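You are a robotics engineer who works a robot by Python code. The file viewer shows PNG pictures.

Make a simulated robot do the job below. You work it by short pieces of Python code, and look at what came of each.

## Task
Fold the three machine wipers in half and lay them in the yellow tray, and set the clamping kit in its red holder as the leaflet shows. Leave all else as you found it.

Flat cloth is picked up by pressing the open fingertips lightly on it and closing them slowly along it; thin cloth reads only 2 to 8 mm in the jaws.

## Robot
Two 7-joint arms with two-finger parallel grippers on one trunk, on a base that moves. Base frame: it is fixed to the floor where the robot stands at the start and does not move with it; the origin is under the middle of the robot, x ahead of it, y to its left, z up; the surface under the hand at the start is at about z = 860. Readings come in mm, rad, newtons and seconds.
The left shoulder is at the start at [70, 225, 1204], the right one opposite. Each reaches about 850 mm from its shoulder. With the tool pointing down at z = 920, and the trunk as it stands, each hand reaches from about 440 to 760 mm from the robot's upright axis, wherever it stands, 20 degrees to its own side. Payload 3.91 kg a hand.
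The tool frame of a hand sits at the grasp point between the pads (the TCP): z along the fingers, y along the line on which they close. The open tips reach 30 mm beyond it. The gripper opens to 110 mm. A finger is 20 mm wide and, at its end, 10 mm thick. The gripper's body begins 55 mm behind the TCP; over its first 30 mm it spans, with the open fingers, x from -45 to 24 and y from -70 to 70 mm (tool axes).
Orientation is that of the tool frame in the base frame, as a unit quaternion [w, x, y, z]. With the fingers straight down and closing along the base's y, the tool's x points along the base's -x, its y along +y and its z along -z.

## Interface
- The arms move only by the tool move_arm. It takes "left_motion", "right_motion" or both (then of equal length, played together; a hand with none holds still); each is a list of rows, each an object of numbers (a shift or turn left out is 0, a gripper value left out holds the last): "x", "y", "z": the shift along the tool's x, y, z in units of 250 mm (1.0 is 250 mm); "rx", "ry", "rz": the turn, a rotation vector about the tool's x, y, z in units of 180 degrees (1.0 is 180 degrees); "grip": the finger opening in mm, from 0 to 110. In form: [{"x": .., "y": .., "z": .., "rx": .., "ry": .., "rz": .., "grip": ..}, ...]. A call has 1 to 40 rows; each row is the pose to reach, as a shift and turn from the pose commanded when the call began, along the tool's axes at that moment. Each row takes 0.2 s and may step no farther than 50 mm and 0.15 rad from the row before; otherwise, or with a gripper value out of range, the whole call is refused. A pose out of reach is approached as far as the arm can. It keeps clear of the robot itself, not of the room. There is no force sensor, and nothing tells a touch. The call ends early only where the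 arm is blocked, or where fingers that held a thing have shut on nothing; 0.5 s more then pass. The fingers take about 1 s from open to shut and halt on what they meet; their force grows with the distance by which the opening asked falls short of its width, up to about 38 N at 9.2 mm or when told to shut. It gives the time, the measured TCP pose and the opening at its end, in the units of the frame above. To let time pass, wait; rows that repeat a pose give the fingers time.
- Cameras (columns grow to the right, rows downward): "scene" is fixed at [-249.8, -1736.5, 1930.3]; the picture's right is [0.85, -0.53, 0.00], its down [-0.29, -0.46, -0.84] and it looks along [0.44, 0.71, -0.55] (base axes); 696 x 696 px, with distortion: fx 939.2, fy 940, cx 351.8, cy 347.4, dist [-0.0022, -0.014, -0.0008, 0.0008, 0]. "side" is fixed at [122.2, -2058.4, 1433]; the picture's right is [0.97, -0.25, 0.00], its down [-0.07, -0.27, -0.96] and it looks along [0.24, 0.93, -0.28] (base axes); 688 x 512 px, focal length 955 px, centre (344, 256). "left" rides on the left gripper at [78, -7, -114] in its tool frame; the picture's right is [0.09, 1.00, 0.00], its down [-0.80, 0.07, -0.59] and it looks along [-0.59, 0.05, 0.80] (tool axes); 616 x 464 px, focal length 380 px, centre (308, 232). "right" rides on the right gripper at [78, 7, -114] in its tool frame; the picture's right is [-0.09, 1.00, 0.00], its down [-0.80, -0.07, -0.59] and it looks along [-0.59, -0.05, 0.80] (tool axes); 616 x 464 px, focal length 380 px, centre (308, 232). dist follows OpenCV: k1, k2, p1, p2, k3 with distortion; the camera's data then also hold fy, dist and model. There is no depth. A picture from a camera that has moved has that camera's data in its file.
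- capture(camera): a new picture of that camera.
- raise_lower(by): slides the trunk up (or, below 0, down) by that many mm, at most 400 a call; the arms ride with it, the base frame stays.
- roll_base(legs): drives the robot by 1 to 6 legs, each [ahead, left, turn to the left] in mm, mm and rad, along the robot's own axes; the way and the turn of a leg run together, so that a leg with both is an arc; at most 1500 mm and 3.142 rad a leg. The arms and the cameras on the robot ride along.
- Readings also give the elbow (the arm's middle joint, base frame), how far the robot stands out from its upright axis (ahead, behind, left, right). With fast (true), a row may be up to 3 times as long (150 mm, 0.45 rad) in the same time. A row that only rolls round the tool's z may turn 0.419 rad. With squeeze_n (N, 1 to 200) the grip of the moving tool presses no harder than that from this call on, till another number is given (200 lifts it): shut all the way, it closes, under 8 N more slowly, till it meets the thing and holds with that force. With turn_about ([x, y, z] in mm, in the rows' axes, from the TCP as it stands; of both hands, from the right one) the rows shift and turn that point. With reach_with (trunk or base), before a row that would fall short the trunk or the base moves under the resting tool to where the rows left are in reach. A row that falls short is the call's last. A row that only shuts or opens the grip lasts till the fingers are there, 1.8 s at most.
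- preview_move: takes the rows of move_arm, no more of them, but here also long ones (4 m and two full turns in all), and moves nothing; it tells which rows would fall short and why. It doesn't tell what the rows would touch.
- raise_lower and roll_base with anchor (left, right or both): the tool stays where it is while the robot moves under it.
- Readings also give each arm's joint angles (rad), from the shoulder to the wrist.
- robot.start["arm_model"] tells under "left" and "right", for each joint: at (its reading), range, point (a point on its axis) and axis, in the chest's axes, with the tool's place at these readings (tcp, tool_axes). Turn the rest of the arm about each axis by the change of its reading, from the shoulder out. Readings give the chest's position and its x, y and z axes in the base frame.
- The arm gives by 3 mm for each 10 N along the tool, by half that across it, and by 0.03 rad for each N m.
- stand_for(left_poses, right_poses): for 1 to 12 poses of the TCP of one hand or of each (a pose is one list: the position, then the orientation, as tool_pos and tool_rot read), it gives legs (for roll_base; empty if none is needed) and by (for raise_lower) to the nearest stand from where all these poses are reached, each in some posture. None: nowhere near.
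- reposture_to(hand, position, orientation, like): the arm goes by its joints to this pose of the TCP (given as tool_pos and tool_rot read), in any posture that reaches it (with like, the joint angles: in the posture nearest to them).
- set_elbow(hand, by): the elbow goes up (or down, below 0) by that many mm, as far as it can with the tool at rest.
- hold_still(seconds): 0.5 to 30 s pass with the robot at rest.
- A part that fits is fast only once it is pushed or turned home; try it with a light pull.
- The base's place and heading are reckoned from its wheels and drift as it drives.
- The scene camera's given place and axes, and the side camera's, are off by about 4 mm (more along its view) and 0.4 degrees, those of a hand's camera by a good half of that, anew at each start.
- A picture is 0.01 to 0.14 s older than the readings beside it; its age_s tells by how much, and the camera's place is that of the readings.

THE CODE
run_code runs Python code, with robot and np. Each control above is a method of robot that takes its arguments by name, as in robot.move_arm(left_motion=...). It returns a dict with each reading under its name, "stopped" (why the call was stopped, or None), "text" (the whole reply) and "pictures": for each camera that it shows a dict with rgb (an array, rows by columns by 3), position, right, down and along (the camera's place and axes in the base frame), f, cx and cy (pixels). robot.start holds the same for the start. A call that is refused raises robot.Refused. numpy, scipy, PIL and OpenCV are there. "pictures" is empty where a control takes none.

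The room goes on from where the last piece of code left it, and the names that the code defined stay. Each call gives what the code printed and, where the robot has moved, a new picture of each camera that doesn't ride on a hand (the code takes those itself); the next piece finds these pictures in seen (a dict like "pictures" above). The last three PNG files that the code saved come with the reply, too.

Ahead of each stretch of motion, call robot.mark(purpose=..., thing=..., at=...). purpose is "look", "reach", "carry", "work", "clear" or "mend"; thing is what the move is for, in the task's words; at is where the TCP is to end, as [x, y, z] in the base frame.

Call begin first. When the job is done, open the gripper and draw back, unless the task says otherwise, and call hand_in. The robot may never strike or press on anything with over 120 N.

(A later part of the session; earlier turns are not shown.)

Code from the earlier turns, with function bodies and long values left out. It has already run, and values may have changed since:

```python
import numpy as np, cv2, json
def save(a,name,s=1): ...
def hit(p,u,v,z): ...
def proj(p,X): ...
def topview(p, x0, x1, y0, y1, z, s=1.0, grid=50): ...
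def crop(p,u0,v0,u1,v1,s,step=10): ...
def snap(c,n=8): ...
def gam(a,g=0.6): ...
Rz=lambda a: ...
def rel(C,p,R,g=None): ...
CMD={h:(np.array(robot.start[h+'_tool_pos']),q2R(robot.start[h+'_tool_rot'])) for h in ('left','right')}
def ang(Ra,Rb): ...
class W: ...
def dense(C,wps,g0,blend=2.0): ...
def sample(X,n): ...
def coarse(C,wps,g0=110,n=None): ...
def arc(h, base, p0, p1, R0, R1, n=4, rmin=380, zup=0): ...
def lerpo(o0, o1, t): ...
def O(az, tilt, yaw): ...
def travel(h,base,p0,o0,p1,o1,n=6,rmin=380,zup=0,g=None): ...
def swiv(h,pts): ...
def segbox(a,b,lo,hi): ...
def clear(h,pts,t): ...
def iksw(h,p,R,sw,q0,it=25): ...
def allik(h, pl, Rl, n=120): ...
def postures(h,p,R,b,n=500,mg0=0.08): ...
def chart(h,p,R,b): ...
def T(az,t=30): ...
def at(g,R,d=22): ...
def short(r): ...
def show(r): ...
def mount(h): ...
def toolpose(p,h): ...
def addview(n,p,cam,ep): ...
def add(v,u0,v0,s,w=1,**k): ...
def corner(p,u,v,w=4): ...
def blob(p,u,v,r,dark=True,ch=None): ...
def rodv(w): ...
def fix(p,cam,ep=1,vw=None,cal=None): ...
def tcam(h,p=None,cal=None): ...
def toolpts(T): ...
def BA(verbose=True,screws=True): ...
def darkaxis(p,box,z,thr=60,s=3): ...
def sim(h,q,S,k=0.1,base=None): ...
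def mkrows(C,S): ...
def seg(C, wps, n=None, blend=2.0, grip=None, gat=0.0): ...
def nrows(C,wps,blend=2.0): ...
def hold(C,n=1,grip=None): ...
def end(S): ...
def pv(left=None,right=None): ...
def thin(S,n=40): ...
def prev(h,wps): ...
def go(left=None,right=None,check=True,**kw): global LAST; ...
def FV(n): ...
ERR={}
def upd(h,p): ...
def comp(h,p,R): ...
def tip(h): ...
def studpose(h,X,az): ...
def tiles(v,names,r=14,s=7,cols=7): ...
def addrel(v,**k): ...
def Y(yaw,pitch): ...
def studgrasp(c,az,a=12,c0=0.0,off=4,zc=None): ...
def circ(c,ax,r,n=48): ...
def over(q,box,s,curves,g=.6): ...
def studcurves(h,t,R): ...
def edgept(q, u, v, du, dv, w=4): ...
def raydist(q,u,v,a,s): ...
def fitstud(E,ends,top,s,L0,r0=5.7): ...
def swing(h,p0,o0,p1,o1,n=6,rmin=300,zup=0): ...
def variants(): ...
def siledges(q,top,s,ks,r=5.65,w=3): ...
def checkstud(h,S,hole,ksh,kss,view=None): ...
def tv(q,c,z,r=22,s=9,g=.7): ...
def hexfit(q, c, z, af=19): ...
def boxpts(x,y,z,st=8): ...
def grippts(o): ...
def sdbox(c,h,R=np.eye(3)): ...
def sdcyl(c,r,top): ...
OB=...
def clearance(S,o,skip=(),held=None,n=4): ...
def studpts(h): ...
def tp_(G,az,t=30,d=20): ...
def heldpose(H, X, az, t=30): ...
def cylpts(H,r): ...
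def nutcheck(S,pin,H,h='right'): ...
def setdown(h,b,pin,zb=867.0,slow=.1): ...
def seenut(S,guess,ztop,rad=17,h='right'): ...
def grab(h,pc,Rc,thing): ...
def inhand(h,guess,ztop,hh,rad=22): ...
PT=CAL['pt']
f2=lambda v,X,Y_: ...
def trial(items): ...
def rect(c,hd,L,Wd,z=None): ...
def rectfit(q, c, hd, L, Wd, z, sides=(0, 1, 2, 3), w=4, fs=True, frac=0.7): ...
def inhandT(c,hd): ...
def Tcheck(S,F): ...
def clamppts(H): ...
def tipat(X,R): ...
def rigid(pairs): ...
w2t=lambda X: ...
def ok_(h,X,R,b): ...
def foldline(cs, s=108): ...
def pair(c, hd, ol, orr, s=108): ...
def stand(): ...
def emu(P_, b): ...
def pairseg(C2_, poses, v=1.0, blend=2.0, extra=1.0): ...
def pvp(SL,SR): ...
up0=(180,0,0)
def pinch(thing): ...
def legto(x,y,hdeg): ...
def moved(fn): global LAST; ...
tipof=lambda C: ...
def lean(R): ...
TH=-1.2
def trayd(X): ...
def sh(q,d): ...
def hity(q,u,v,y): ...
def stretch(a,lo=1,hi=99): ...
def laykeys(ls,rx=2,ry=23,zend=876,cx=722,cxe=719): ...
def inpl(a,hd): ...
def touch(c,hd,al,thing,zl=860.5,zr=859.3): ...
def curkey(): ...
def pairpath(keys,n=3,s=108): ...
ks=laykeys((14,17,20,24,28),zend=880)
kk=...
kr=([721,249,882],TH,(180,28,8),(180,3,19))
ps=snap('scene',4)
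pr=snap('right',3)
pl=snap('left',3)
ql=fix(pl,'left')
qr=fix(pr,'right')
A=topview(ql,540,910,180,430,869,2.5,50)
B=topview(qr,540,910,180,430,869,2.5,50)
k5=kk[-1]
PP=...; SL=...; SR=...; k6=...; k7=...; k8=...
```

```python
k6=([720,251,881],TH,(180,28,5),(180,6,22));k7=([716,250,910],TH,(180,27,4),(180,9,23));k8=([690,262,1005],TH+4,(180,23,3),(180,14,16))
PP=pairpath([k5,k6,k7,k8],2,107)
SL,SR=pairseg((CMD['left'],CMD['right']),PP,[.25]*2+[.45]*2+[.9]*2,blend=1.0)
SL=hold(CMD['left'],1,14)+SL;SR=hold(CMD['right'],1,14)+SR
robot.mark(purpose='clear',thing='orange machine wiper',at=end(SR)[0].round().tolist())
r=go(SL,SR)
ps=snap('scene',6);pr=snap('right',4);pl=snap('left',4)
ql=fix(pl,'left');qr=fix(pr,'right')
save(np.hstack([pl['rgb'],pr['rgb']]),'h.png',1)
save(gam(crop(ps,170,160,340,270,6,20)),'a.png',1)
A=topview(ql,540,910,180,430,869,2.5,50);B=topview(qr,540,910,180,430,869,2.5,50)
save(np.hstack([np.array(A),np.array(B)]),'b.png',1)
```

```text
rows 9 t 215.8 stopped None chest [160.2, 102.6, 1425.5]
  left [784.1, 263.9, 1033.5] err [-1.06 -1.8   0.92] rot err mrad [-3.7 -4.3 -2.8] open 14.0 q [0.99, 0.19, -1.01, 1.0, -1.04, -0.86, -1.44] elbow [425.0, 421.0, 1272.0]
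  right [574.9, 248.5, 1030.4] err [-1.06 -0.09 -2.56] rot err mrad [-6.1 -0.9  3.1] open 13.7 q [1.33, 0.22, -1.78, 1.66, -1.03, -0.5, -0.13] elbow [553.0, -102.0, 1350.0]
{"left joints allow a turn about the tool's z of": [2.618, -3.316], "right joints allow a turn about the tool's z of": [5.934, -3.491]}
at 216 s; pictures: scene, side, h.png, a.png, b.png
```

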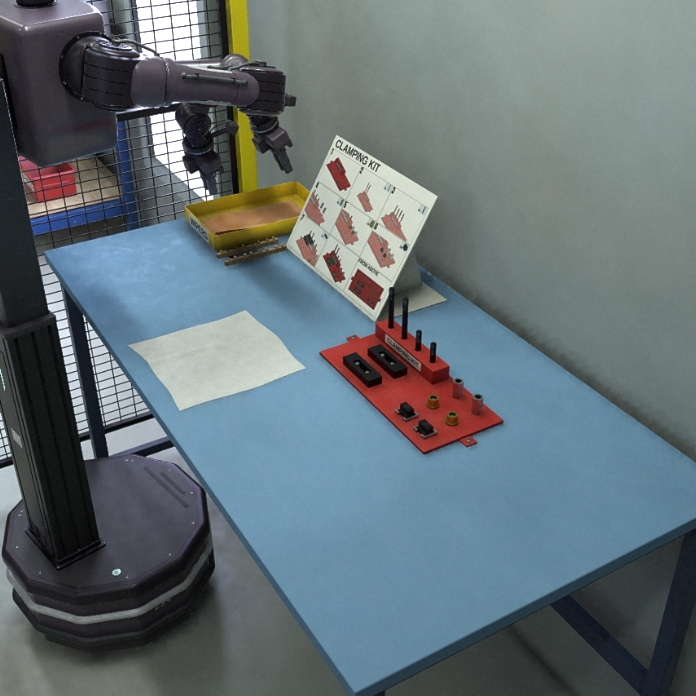

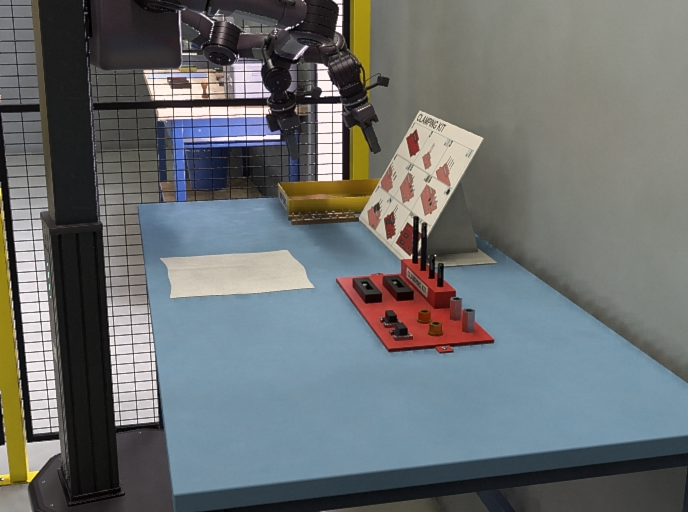

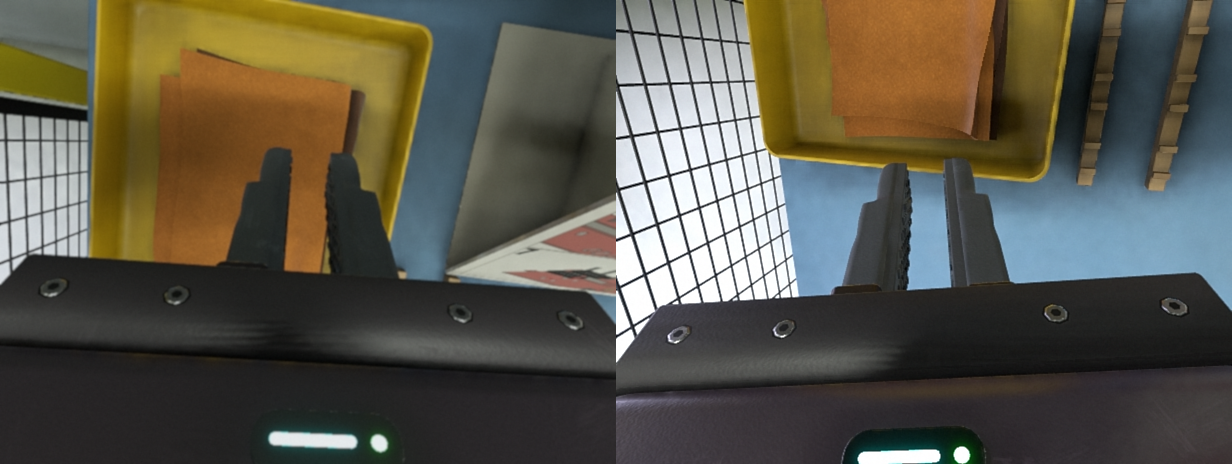

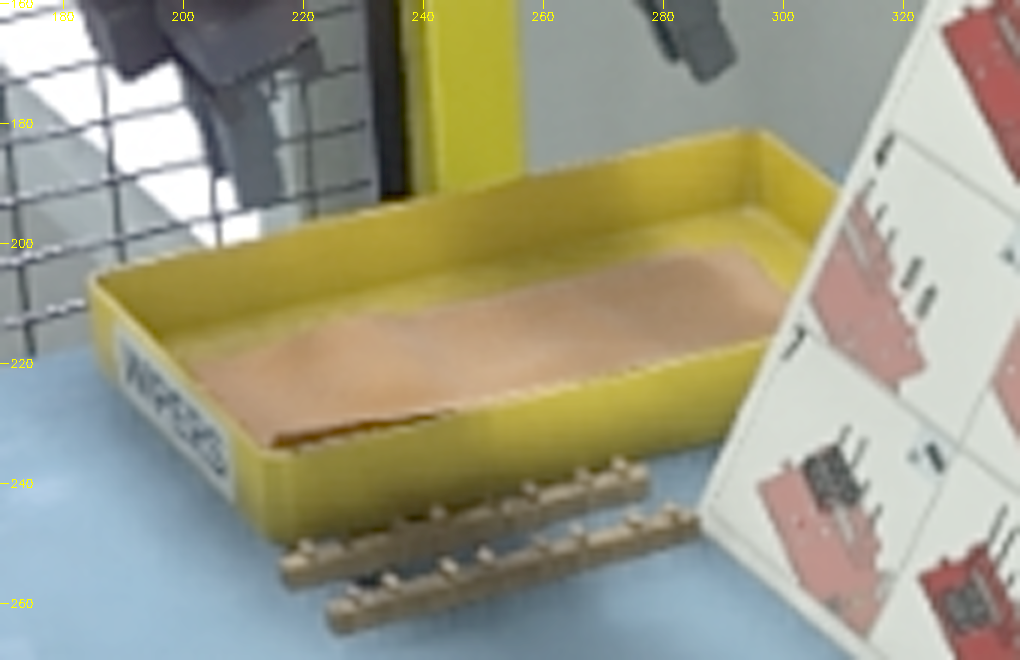

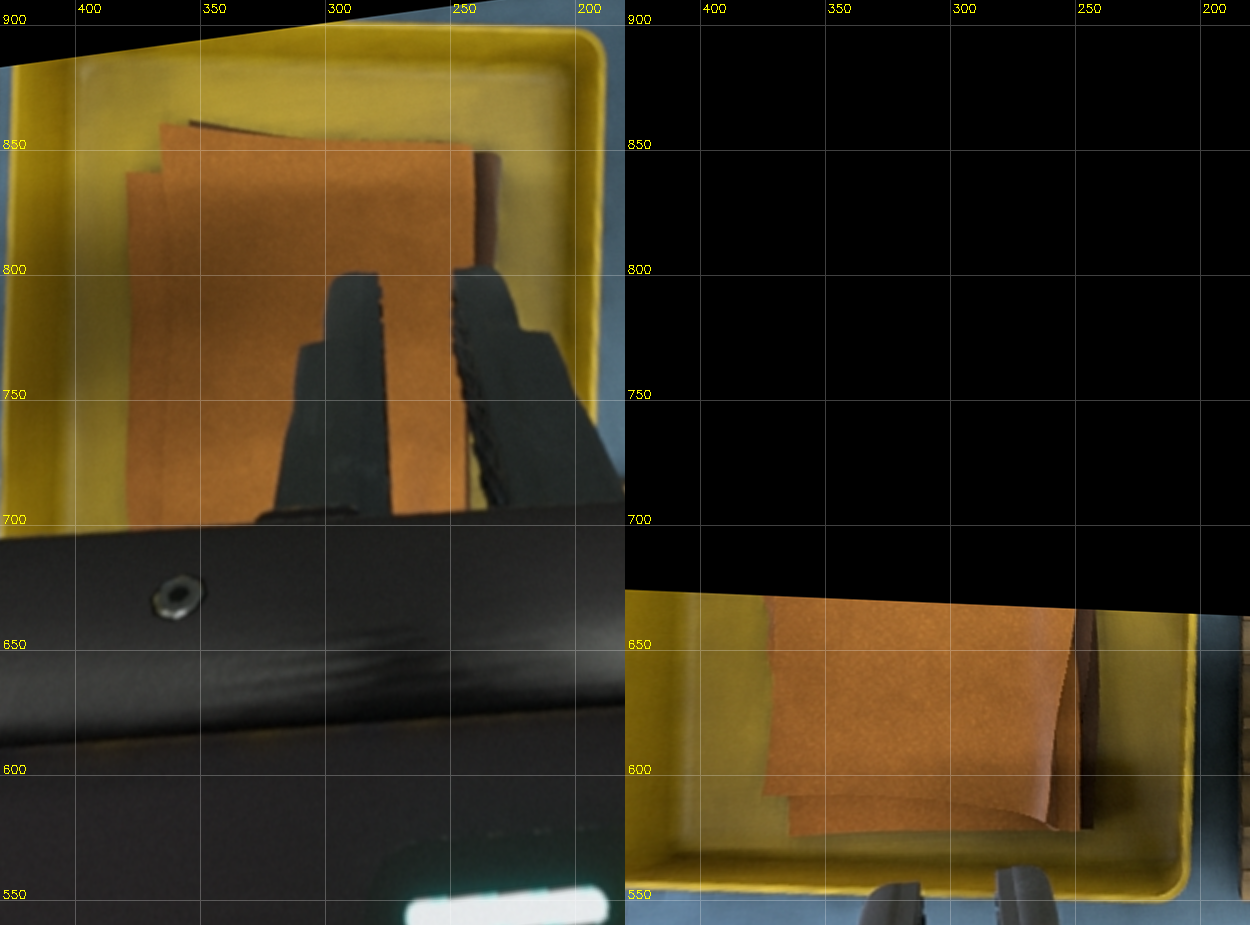

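```python
cW0=np.array([363.5,-220.5]);b=stand();tgt=np.array([147,-236.]);off=b[:2]-tgt
k9=([590,215,1012],40,(180,19,3),(180,13,10));k10=([440,135,985],77,(180,7,5),(180,5,0));k11=([*(cW0+off),930],90,inpl(5,90),up0)
PP2=pairpath([k8,k9,k10,k11],2)
SL,SR=pairseg((CMD['left'],CMD['right']),PP2,1)
SL[1]=(*SL[1][:2],50);SR[1]=(*SR[1][:2],50)
print(clearance(SL,50,n=2),clearance(SR,50,n=2))
robot.mark(purpose='reach',thing='white machine wiper',at=[364,-328,891])
r=go(SL,SR)
if r is not None and r['stopped'] is None:
    L=legto(*tgt,b[3]);print(L)
    r,pics=moved(lambda:robot.roll_base(legs=[L]))
    pr=snap('right',4);pl=snap('left',4);ql=fix(pl,'left');qr=fix(pr,'right')
    save(np.hstack([pl['rgb'],pr['rgb']]),'h.png',1)
    for k,q in(('wh2',ql),('wh4',ql),('wh1',qr),('wh3',qr)): print(k,proj(q,PT[k]+[0,4,0]))
```

```text
[('table', (68.8, 'finger', 15)), ('leaflet', (84.8, 'body', 1))] [('table', (69.7, 'finger', 15)), ('tray', (90.2, 'finger', 1))]
rows 15 t 219.9 stopped None chest [157.9, 101.0, 1425.5]
  left [365.6, 214.8, 959.1] err [-1.5  -2.29 -0.79] rot err mrad [-1.  -1.4 -1.5] open 50.0 q [1.26, 0.28, -2.11, 2.05, -1.23, -0.55, 1.6] elbow [441.0, 451.0, 1327.0]
  right [367.3, 0.5, 959.4] err [ 0.2 -3.2 -0.6] rot err mrad [-8.5 -2.8  2.8] open 49.7 q [1.26, 0.6, -2.23, 2.25, -1.02, -0.71, -1.43] elbow [527.0, -218.0, 1335.0]
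{"left joints allow a turn about the tool's z of": [4.887, -1.396], "right joints allow a turn about the tool's z of": [4.712, -1.745]}
[-61.7, -326.4, 0.0]
time: 222.8
left_tool_pos: [362.4, -114.9, 959.4]
left_tool_rot: [-0.03, 0.704, 0.709, 0.031]
left_opening: 50.0
left_joint angles: [1.262, 0.286, -2.11, 2.056, -1.232, -0.552, 1.6]
left_elbow: [436.0, 123.0, 1327.0]
right_tool_pos: [365.6, -329.1, 959.0]
right_tool_rot: [0.004, 0.703, 0.711, -0.001]
right_opening: 49.7
right_joint angles: [1.258, 0.595, -2.234, 2.246, -1.023, -0.712, -1.426]
right_elbow: [527.0, -545.0, 1335.0]
trunk travel left (down, up): [-921.0, 19.0]
robot x, y, heading: [150.2, -229.0, 0.191]
stands out: [420.0, 260.0, 360.0, 460.0]
chest position: [155.5, -231.0, 1425.5]
chest axes: [[0.9824, 0.1869, -0.003], [-0.1869, 0.9824, 0.0013], [0.0032, -0.0007, 1.0]]
wh2 [560.42 100.62]
wh4 [45.45 47.48]
wh1 [543.6  149.57]
wh3 [ 92.25 177.23]
at 223 s; pictures: scene, side, h.png
```

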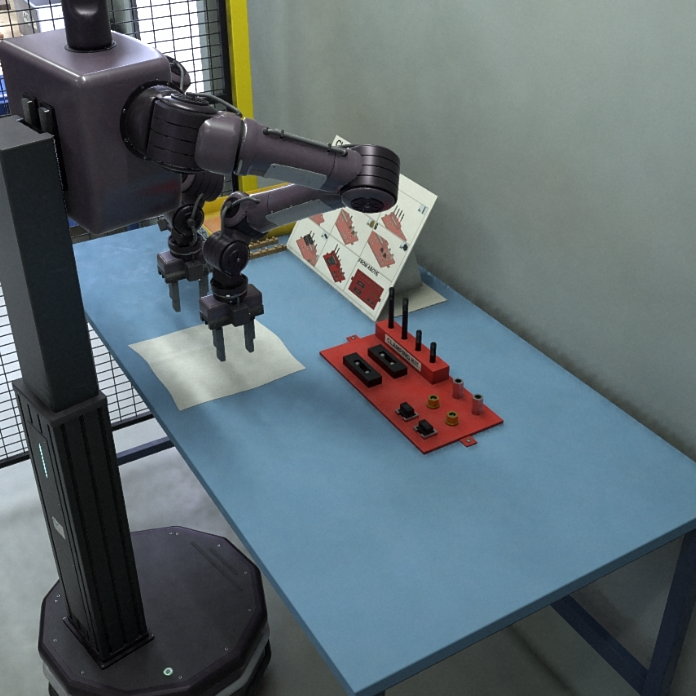

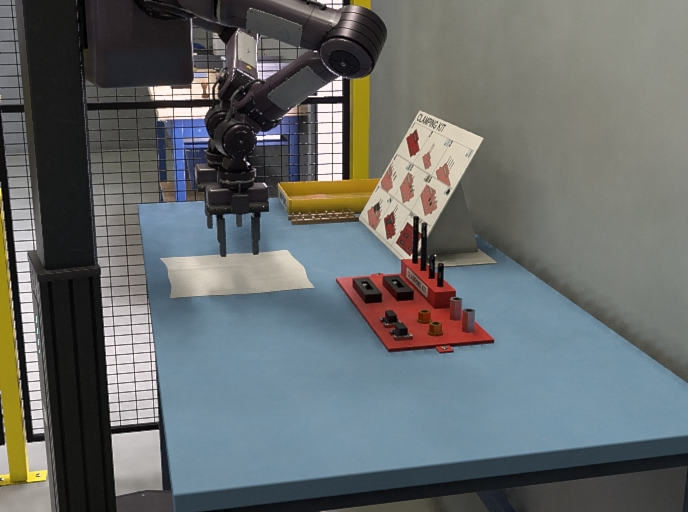

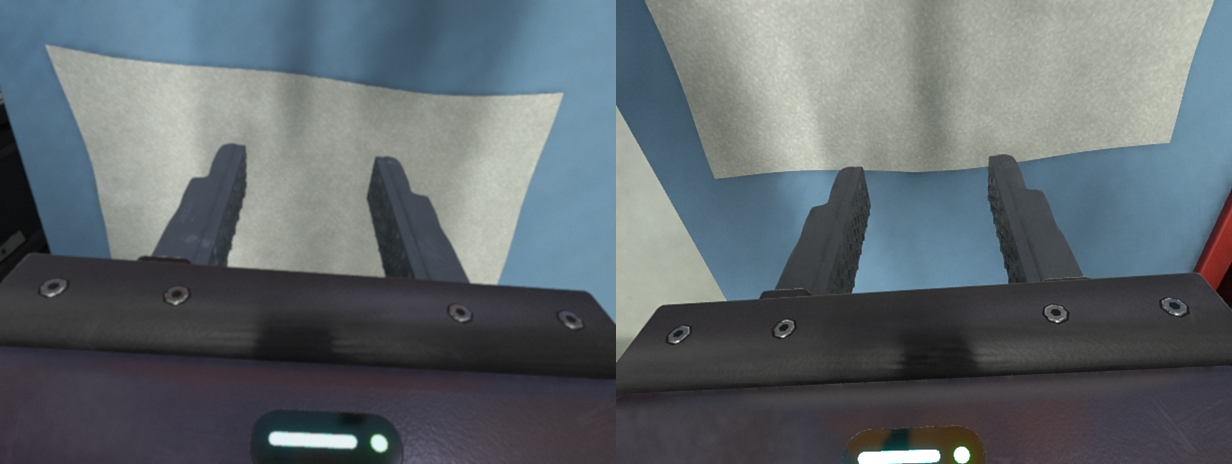

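```python
cs=[hit(ql,563.5,92.5,861.5),hit(qr,554.5,142.5,861.5),hit(qr,99.5,179,861.5),hit(ql,45.5,44.5,861.5)]
print(np.array(cs).round(1),[round(np.linalg.norm(cs[i]-cs[(i+1)%4]),1) for i in range(4)])
a_,b_,hW=foldline(cs);cWc=(a_+b_)/2;print(a_,b_,hW)
upd('left',pl);upd('right',pr);print(ERR['left'][0],ERR['right'][0])
b=stand();print(b);TS=np.array([150.7,96,221,10.08])
kh,_=curkey();kn=([*cWc[:2],860],hW,inpl(5,hW),up0)
ka0=(np.array(kn[0])+[2,0,60],hW,kn[2],kn[3]);ka1=(np.array(kn[0])+[45,8,165],hW-4,(180,6,6),(180,5,0))
P1=pairpath([kh,kn,ka0,ka1],2,107)
ka2=([545,205,1050],56,(180,14,5),(180,9,5));ka3=([655,315,1054],22,(180,14,2),(180,4,17))
lay=[ka2,ka3,([712,395,1054],4,(180,14,0),(180,2,22)),([722,434,1040],TH,(180,14,0),(180,2,24)),([723,430,1000],TH,(180,17,2),(180,2,25)),([723,370,964],TH,(180,20,4),(180,2,24)),([721,302,923],TH,(180,24,6),(180,3,23)),([721,262,883],TH,(180,28,6),(180,5,22)),([720,252,885],TH,(180,28,5),(180,6,22))]
P2=[tuple(emu(p,TS) for p in P_) for P_ in [pair(lay[0][0],56,(180,20,15),(180,30,10),107)]+pairpath(lay,2,107)]
SL,SR=pairseg((CMD['left'],CMD['right']),P1+P2,1.0)
print(len(SL),pvp(SL,SR))
```

```text
[[ 499.5  -81.2  861.5]
 [ 506.5 -352.7  861.5]
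 [ 231.4 -356.   861.5]
 [ 226.6  -83.7  861.5]] [np.float64(271.5), np.float64(275.1), np.float64(272.3), np.float64(272.8)]
[ 363.66 -110.43  861.5 ] [ 368.33 -326.38  861.5 ] 91.23902037523581
[-1.2  -2.11 -1.35] [ 0.08 -3.38  0.25]
[ 150.2  -229.    221.5    10.94]
27 OK
at 223 s; pictures: scene, side
```

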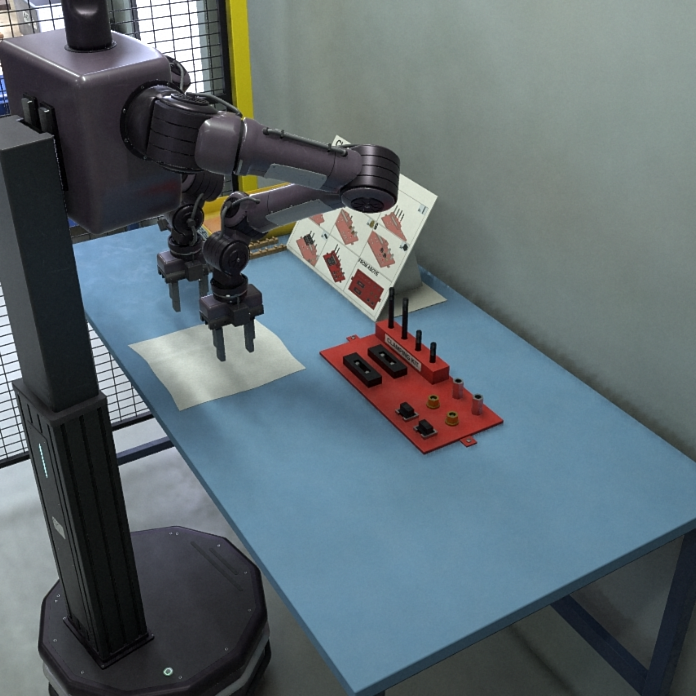

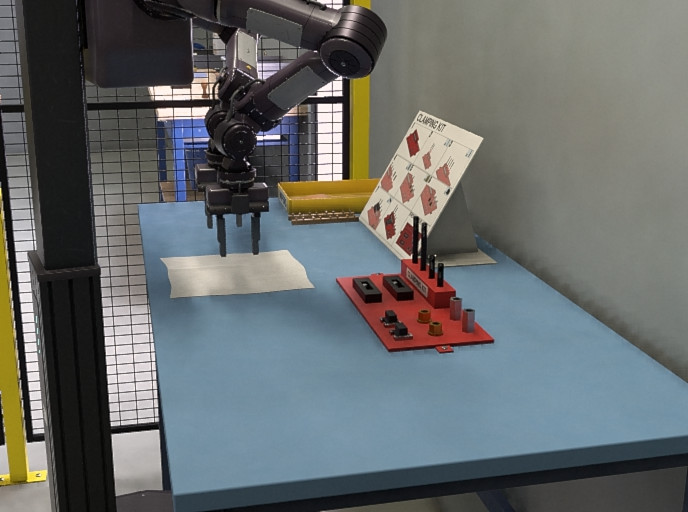

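```python
r=touch(cWc+[0.5,0,0],hW-0.8,3,'white machine wiper',zl=859.4,zr=859.3)
pr=snap('right',3);pl=snap('left',3)
for h,p in(('left',pl),('right',pr)):
    t,R=toolpose(p,h);print(h,t,'tips',t+30*R[:,2]+30*R[:,1],t+30*R[:,2]-30*R[:,1])
save(np.hstack([pl['rgb'],pr['rgb']]),'h.png',1)
```

```text
left aim [ 365.68 -111.97  889.36] cmd [ 367.03 -109.76  890.51]
right aim [ 367.32 -326.4   889.3 ] cmd [ 367.06 -323.09  889.5 ]
rows 4 t 223.8 stopped None chest [154.4, -230.0, 1425.9]
  left [365.2, -111.4, 891.6] err [-1.83 -1.64  1.09] rot err mrad [-0.  -2.6 -2.7] open 50.0 q [1.15, 0.3, -2.2, 1.87, -1.0, -0.61, 1.35] elbow [420.0, 126.0, 1296.0]
  right [367.3, -325.5, 891.3] err [ 0.24 -2.41  1.8 ] rot err mrad [-9.9 -6.7  8.9] open 49.3 q [1.04, 0.63, -2.19, 2.02, -0.83, -0.77, -1.73] elbow [501.0, -559.0, 1289.0]
{"left joints allow a turn about the tool's z of": [4.538, -5.411], "right joints allow a turn about the tool's z of": [6.283, -1.571]}
left [ 365.51 -111.11  891.13] tips [ 395.5  -109.34  861.17] [ 335.5  -109.69  861.17]
right [ 366.96 -325.69  892.23] tips [ 397.04 -325.38  862.31] [ 337.04 -326.11  862.15]
at 224 s; pictures: scene, side, h.png
```

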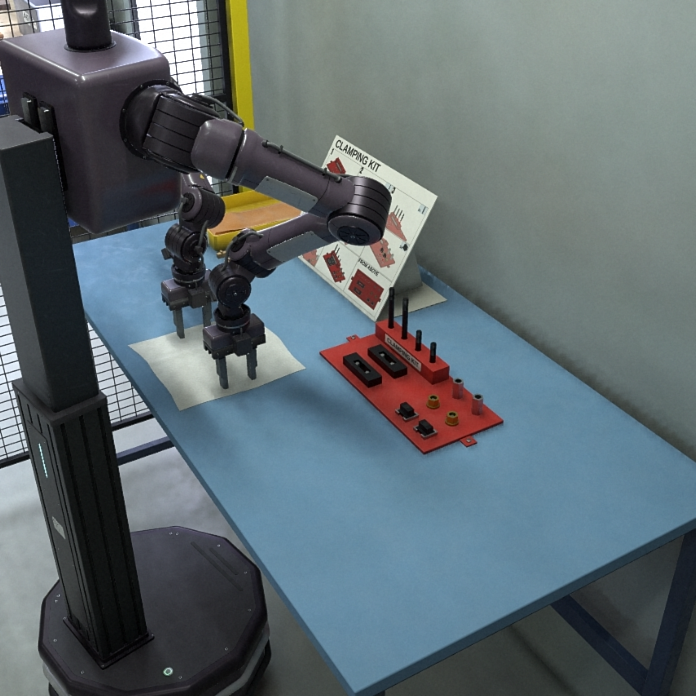

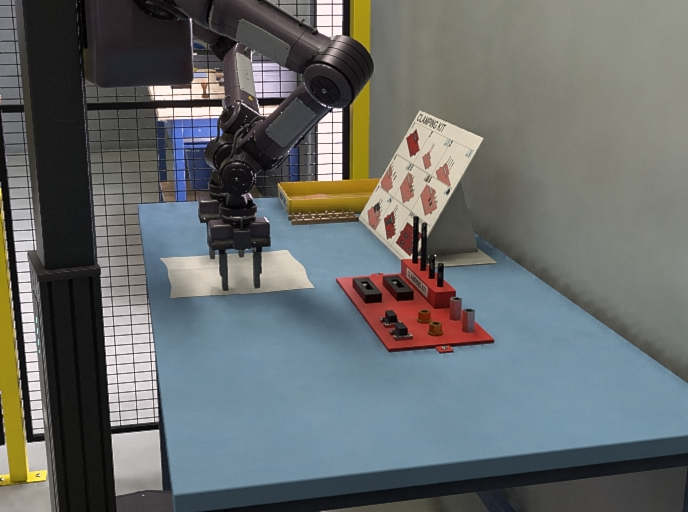

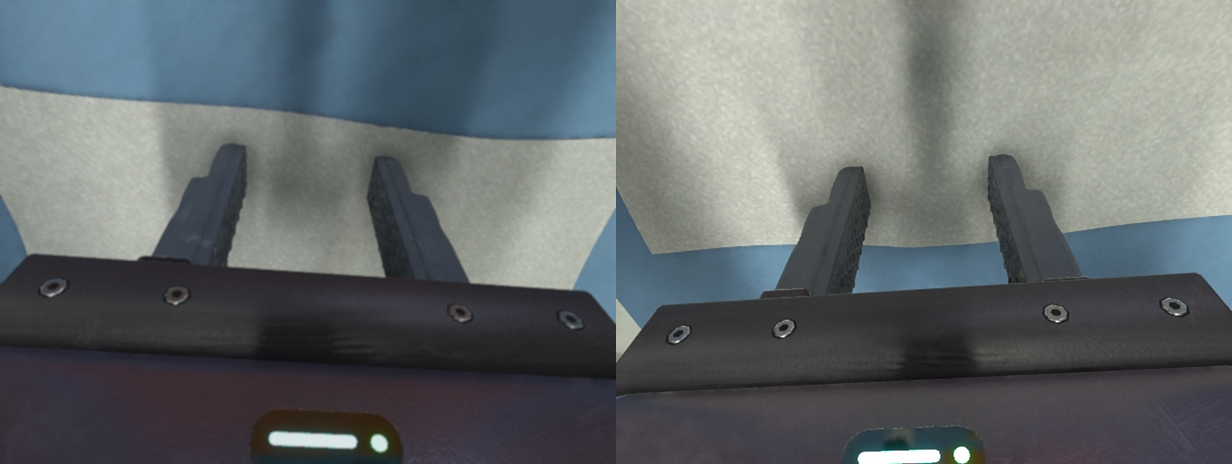

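```python
r=pinch('white machine wiper')
pr=snap('right',3);pl=snap('left',3);ql=fix(pl,'left');qr=fix(pr,'right')
save(np.hstack([pl['rgb'],pr['rgb']]),'h.png',1)
A=topview(ql,200,540,-390,-50,861.5,2,50);B=topview(qr,200,540,-390,-50,861.5,2,50)
save(np.hstack([np.array(A),np.array(B)]),'b.png',1)
```

```text
rows 7 t 227.4 stopped None chest [154.0, -229.8, 1425.5]
  left [365.2, -112.1, 891.5] err [-1.83 -2.34  1.47] rot err mrad [-5.7 -5.4 -5.6] open 2.3 q [1.15, 0.31, -2.2, 1.87, -0.99, -0.61, 1.34] elbow [419.0, 127.0, 1296.0]
  right [366.6, -325.5, 891.3] err [-0.46 -2.41  2.28] rot err mrad [-4.3 -1.   6.1] open 2.5 q [1.04, 0.64, -2.19, 2.03, -0.82, -0.76, -1.74] elbow [500.0, -560.0, 1290.0]
{"left joints allow a turn about the tool's z of": [4.538, -5.411], "right joints allow a turn about the tool's z of": [6.283, -1.571]}
at 227 s; pictures: scene, side, h.png, b.png
```

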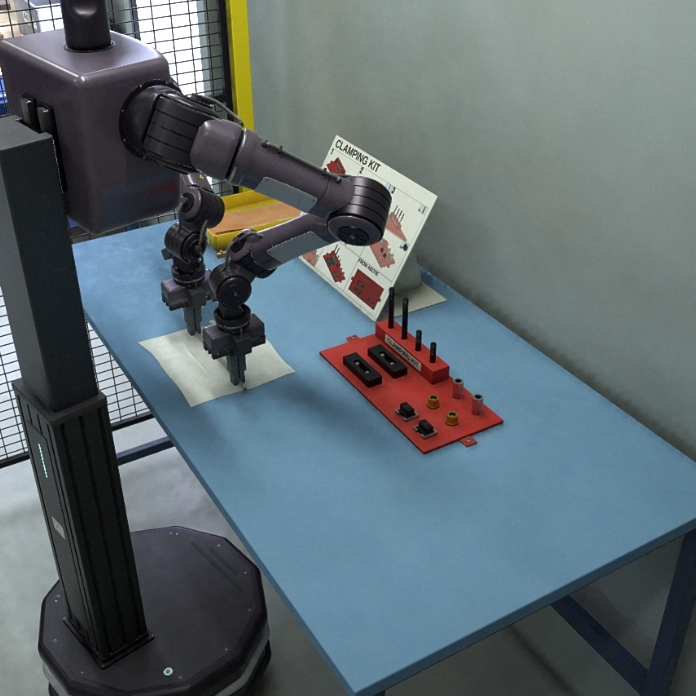

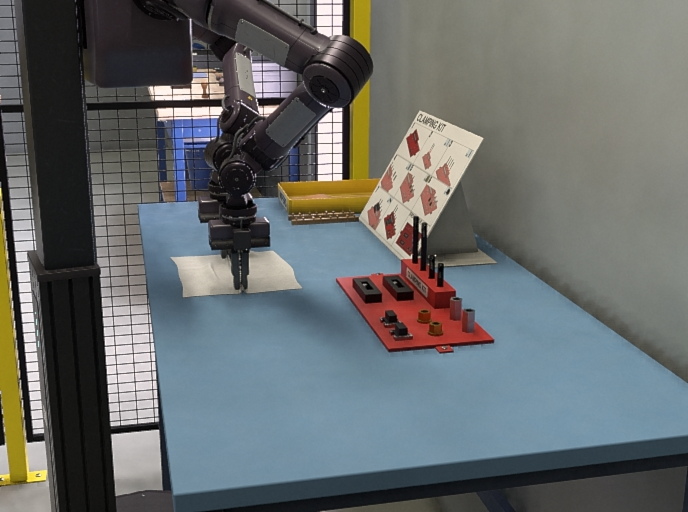

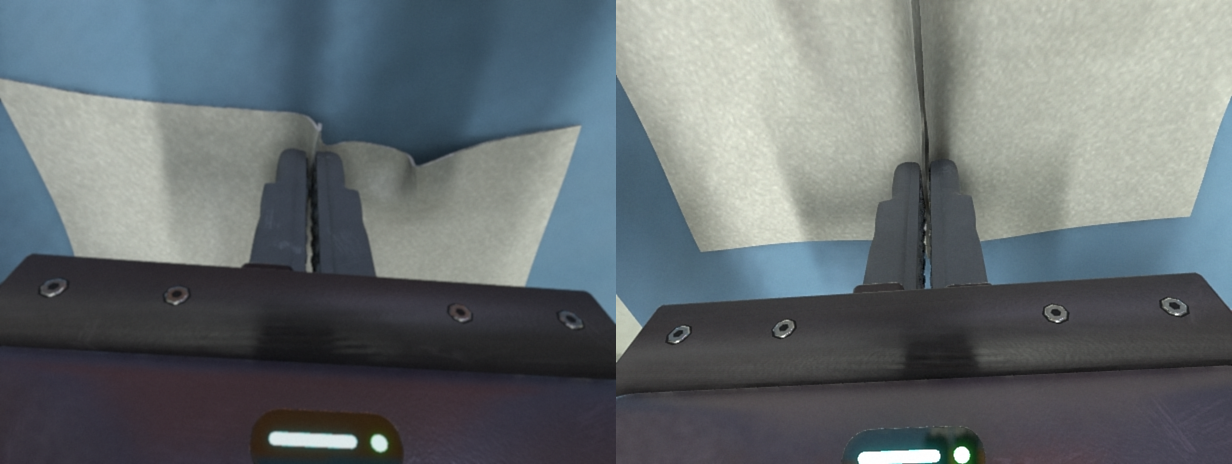

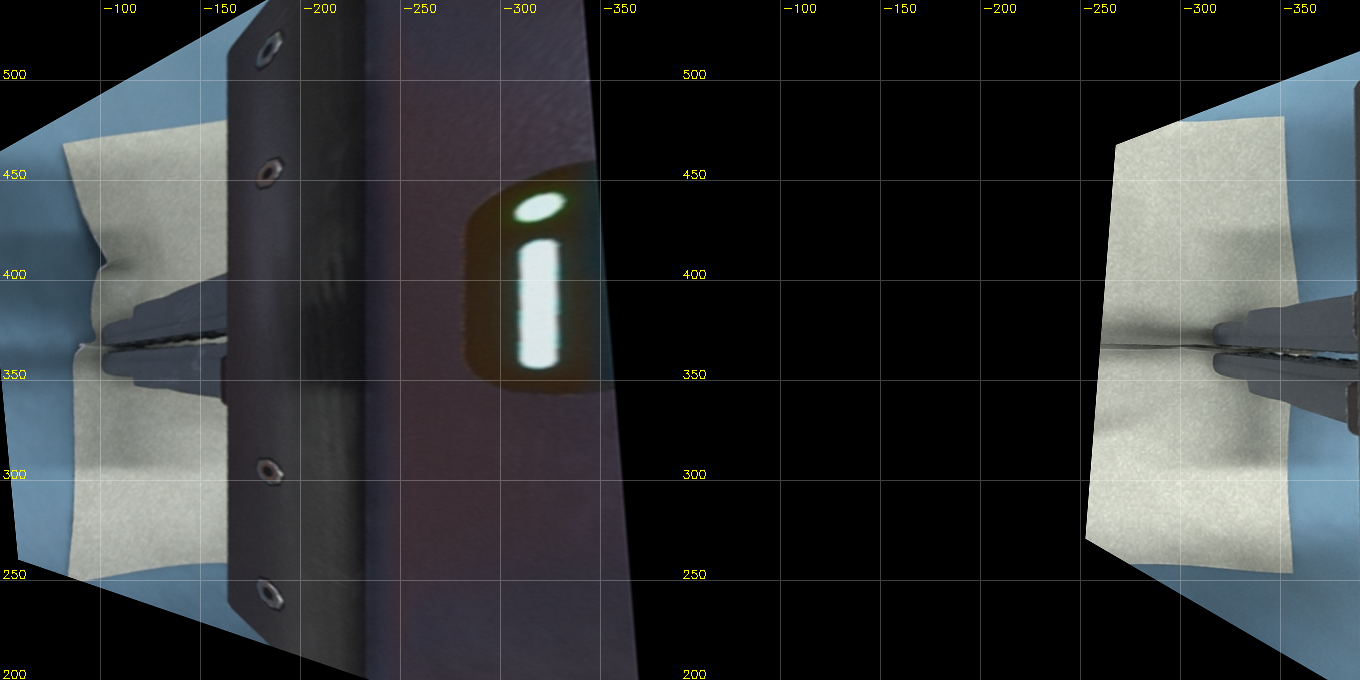

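```python
kn,dd=curkey();print(kn,dd)
ka0=(kn[0]+[2,0,60],kn[1],kn[2],kn[3]);ka1=(kn[0]+[45,8,170],kn[1]-4,(180,6,4),(180,5,0))
PP=pairpath([kn,ka0,ka1],2,dd/2);SL,SR=pairseg((CMD['left'],CMD['right']),PP,[.35,.5,.6,.6])
robot.mark(purpose='work',thing='white machine wiper',at=end(SR)[0].round().tolist())
r=go(SL,SR)
ps=snap('scene',4);pd=snap('side',4);pr=snap('right',3);pl=snap('left',3)
save(np.hstack([pl['rgb'],pr['rgb']]),'h.png',1)
save(np.hstack([crop(ps,170,250,290,380,6,20),crop(pd,195,150,315,280,6,20)]),'a.png',1)
```

```text
(array([ 366.99, -215.47,  859.55]), np.float64(90.00179893737267), (180, np.float64(-0.08556899307171677), np.float64(3.1612432912028052)), (180, np.float64(-0.13800078051666312), np.float64(0.48693111212877005))) 214.73503035040798
rows 10 t 230.0 stopped None chest [156.0, -229.6, 1424.9]
  left [414.9, -103.8, 1058.3] err [-1.44 -1.35 -1.01] rot err mrad [-2.9  3.1  6. ] open 2.3 q [1.63, 0.32, -2.05, 2.27, -1.26, -0.34, 1.66] elbow [448.0, 135.0, 1432.0]
  right [402.6, -315.9, 1059.2] err [ 0.71 -1.32 -0.23] rot err mrad [-9.1 -3.   7.1] open 2.5 q [1.55, 0.54, -2.08, 2.48, -1.3, -0.5, -1.0] elbow [549.0, -526.0, 1410.0]
{"left joints allow a turn about the tool's z of": [4.887, -1.396], "right joints allow a turn about the tool's z of": [4.014, -2.094]}
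at 231 s; pictures: scene, side, h.png, a.png
```

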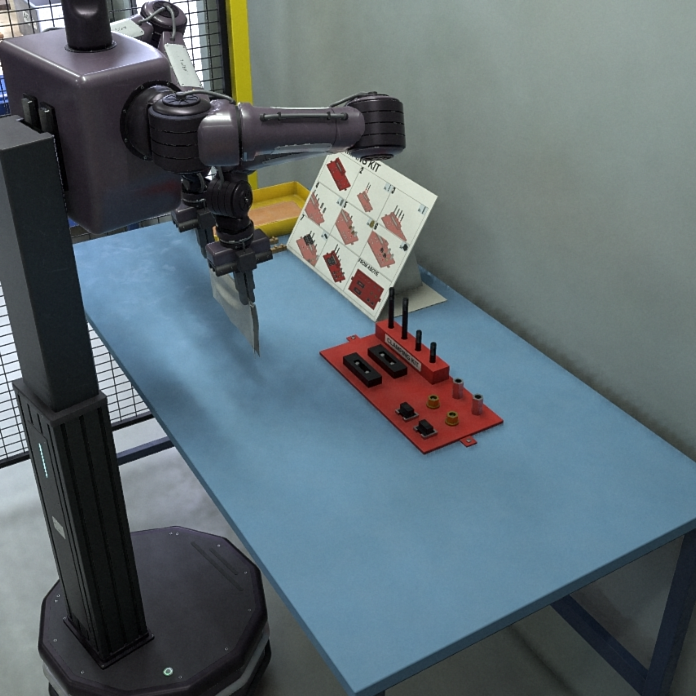

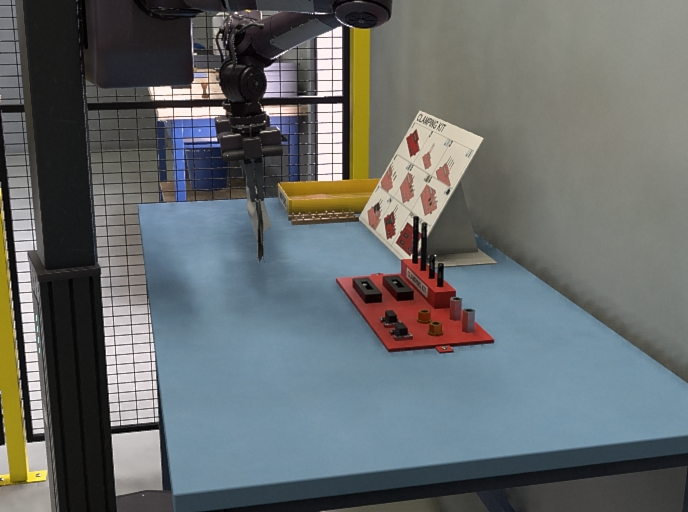

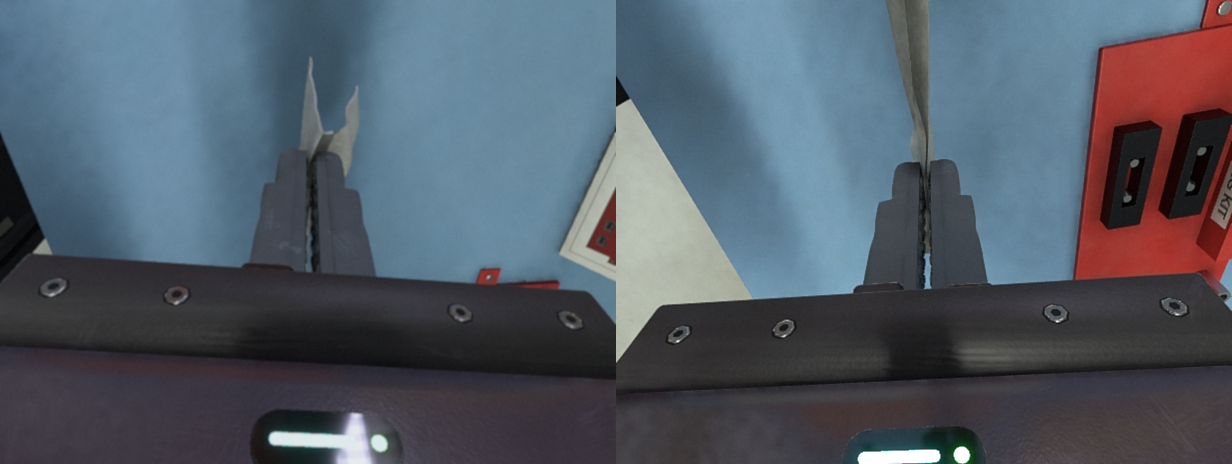

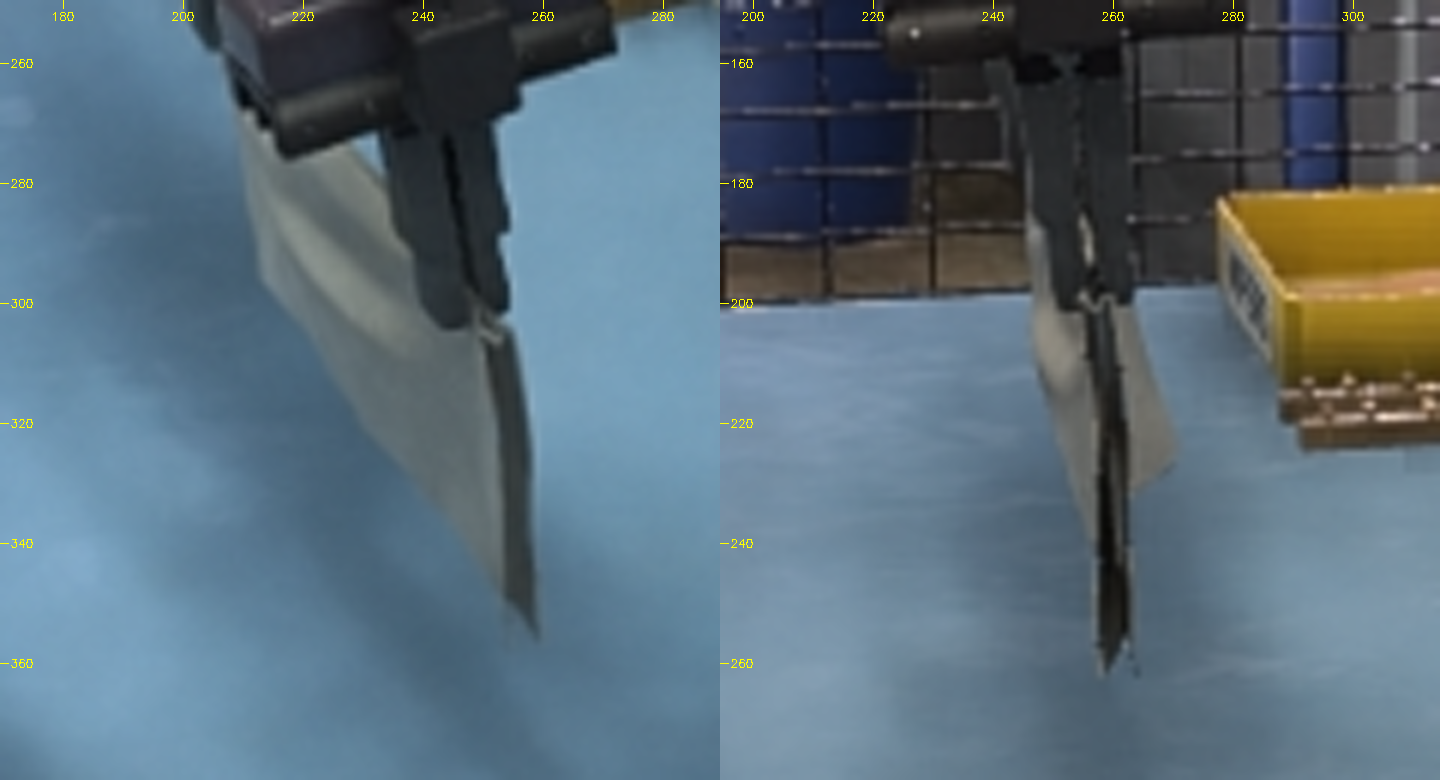

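```python
L=legto(152,100,10.3);print(L)
robot.mark(purpose='carry',thing='white machine wiper',at=[612,255,912])
r,pics=moved(lambda:robot.roll_base(legs=[L]))
pr=snap('right',3);pl=snap('left',3);ql=fix(pl,'left');qr=fix(pr,'right')
save(np.hstack([pl['rgb'],pr['rgb']]),'h.png',1)
save(topview(ql,500,740,100,380,903,3,50),'a.png',1)
```

```text
[62.5, 323.1, -0.0112]
time: 234.2
left_tool_pos: [416.3, 223.9, 1058.5]
left_tool_rot: [0.012, 0.728, 0.683, 0.06]
left_opening: 2.3
left_joint angles: [1.627, 0.323, -2.049, 2.267, -1.258, -0.342, 1.653]
left_elbow: [449.0, 462.0, 1432.0]
right_tool_pos: [403.6, 11.6, 1058.9]
right_tool_rot: [0.034, 0.727, 0.685, 0.03]
right_opening: 2.5
right_joint angles: [1.548, 0.541, -2.086, 2.478, -1.302, -0.499, -0.993]
right_elbow: [552.0, -199.0, 1409.0]
trunk travel left (down, up): [-920.0, 20.0]
robot x, y, heading: [152.0, 94.5, 0.192]
stands out: [430.0, 260.0, 380.0, 440.0]
chest position: [157.5, 97.4, 1424.9]
chest axes: [[0.9818, 0.1897, -0.0036], [-0.1897, 0.9818, -0.0007], [0.0034, 0.0014, 1.0]]
at 235 s; pictures: scene, side, h.png, a.png
```

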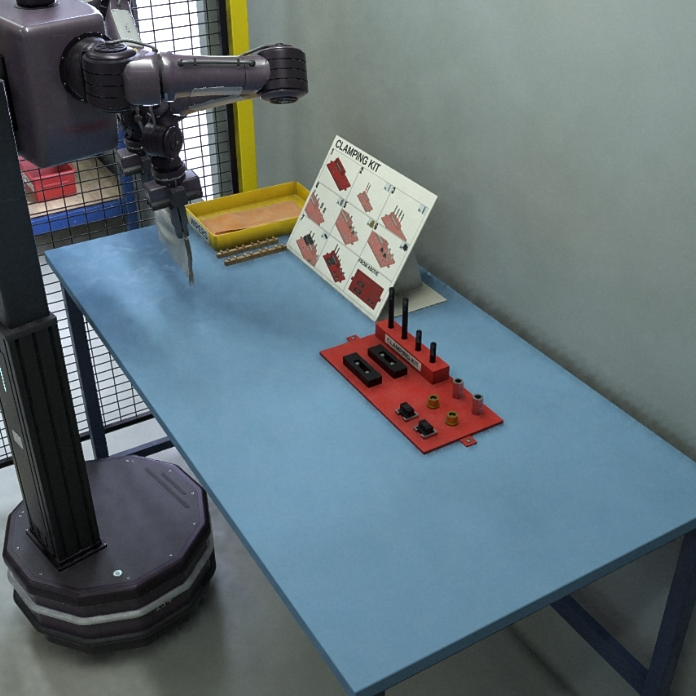

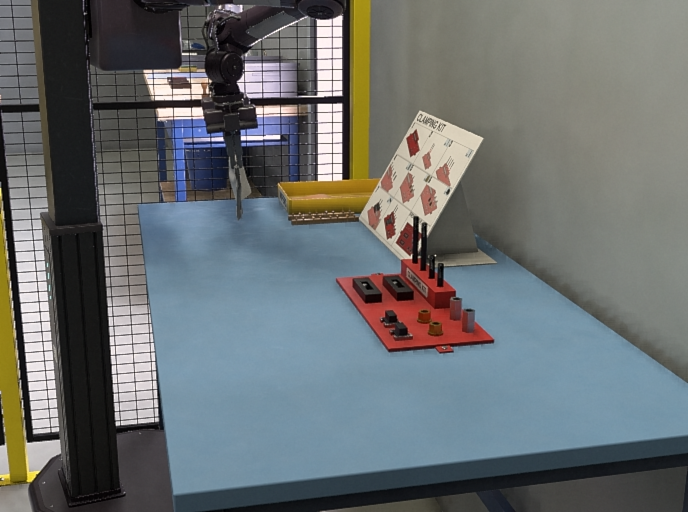

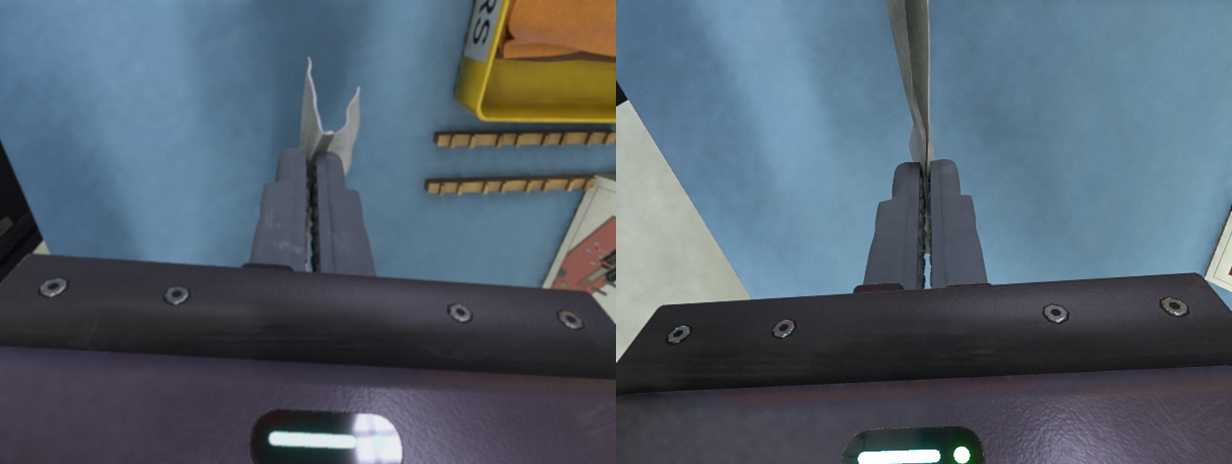

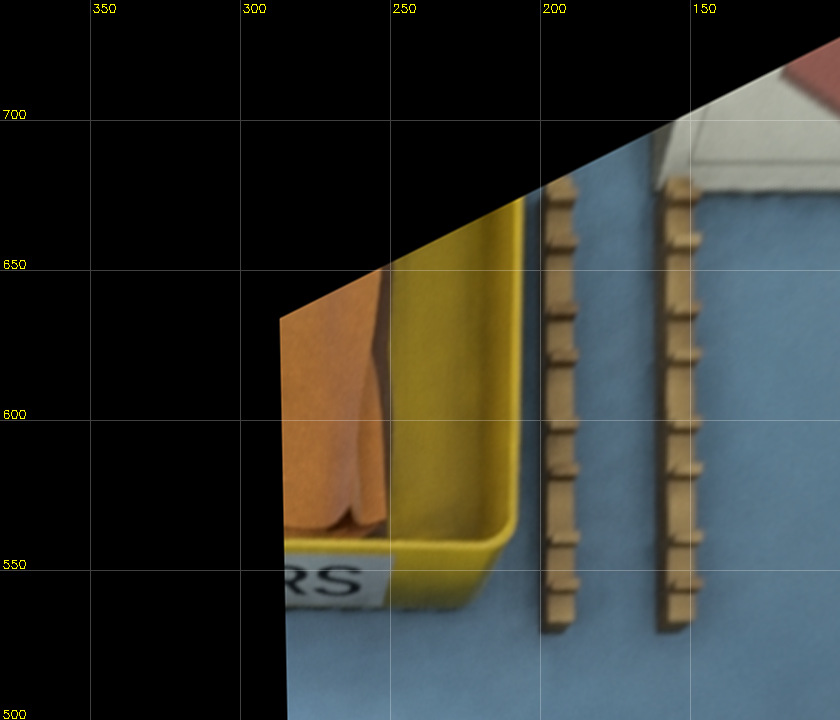

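```python
TH=-0.8
def trayd(X):
    Z=(X-[723,306,0])@Rz(TH);dx=np.abs(Z[:,0])-162;dy=np.abs(Z[:,1])-99.5
    d=np.where((dx<0)&(dy<0),-np.maximum(dx,dy),np.hypot(np.maximum(dx,0),np.maximum(dy,0)))-2
    return np.hypot(np.maximum(d,0),np.maximum(Z[:,2]-904,0))
OB['tray']=trayd
kn,dd=curkey();print(kn,dd);sW=107.3
ka2=([545,205,1052],56,(180,13,4),(180,9,5));ka3=([655,318,1054],22,(180,13,2),(180,4,17));ka4=([710,398,1054],4,(180,14,0),(180,2,22));ka5=([719,436,1040],TH,(180,14,0),(180,2,24))
kk=[ka5,([720,433,1000],TH,(180,17,2),(180,2,25)),([720,376,966],TH,(180,20,4),(180,2,24)),([719,312,926],TH,(180,23,6),(180,3,23)),([719,273,886],TH,(180,27,7),(180,4,22))]
k6=([718,260,888],TH,(180,27,6),(180,6,22))
PP=pairpath([kn,ka2,ka3,ka4]+kk+[k6],2,sW);SL,SR=pairseg((CMD['left'],CMD['right']),PP,.7)
t=pvp(SL,SR);print(len(SL),t);print('    ',clearance(SL,14,skip=('table',),n=2),clearance(SR,14,skip=('table',),n=2))
if t=='OK':
    PP=pairpath([kn,ka2,ka3,ka4,ka5],2,sW);SL,SR=pairseg((CMD['left'],CMD['right']),PP,[.75]*6+[.5]*2)
    robot.mark(purpose='carry',thing='white machine wiper',at=[610,263,914])
    r=go(SL,SR)
    ps=snap('scene',4);pd=snap('side',4);pr=snap('right',3);pl=snap('left',3);ql=fix(pl,'left');qr=fix(pr,'right')
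    save(np.hstack([pl['rgb'],pr['rgb']]),'h.png',1)
    save(np.hstack([crop(ps,170,110,310,240,5,20),crop(pd,265,100,405,230,5,20)]),'a.png',1)
    A=topview(ql,540,910,180,450,903,2.5,50);B=topview(qr,540,910,180,450,903,2.5,50)
    save(np.hstack([np.array(A),np.array(B)]),'b.png',1)
```

```text
(array([ 413.78,  118.96, 1029.4 ]), np.float64(86.11813497784297), (180, np.float64(5.996236565445639), np.float64(4.005950701099377)), (180, np.float64(5.005567482586246), np.float64(0.02198738142340007))) 214.8979461985234
29 OK
     [('tray', (24.0, 'finger', 29)), ('leaflet', (50.1, 'body', 29))] [('tray', (16.7, 'finger', 29)), ('strips', (30.7, 'finger', 29))]
rows 20 t 239.7 stopped None chest [160.0, 98.9, 1427.3]
  left [818.6, 436.4, 1066.9] err [-0.43  1.9  -2.21] rot err mrad [-2.7 -2.4  7.6] open 2.3 q [1.53, 0.17, -2.17, 0.54, -0.93, 0.4, -1.18] elbow [465.0, 419.0, 1404.0]
  right [608.4, 427.5, 1063.8] err [-2.29  2.2  -3.59] rot err mrad [ -8.5 -10.    7.6] open 2.5 q [1.35, -0.32, -1.7, 0.8, -0.97, -0.04, -0.29] elbow [509.0, 51.0, 1364.0]
{"left joints allow a turn about the tool's z of": [2.094, -1.047], "right joints allow a turn about the tool's z of": [1.571, -1.222]}
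at 240 s; pictures: scene, side, h.png, a.png, b.png
```

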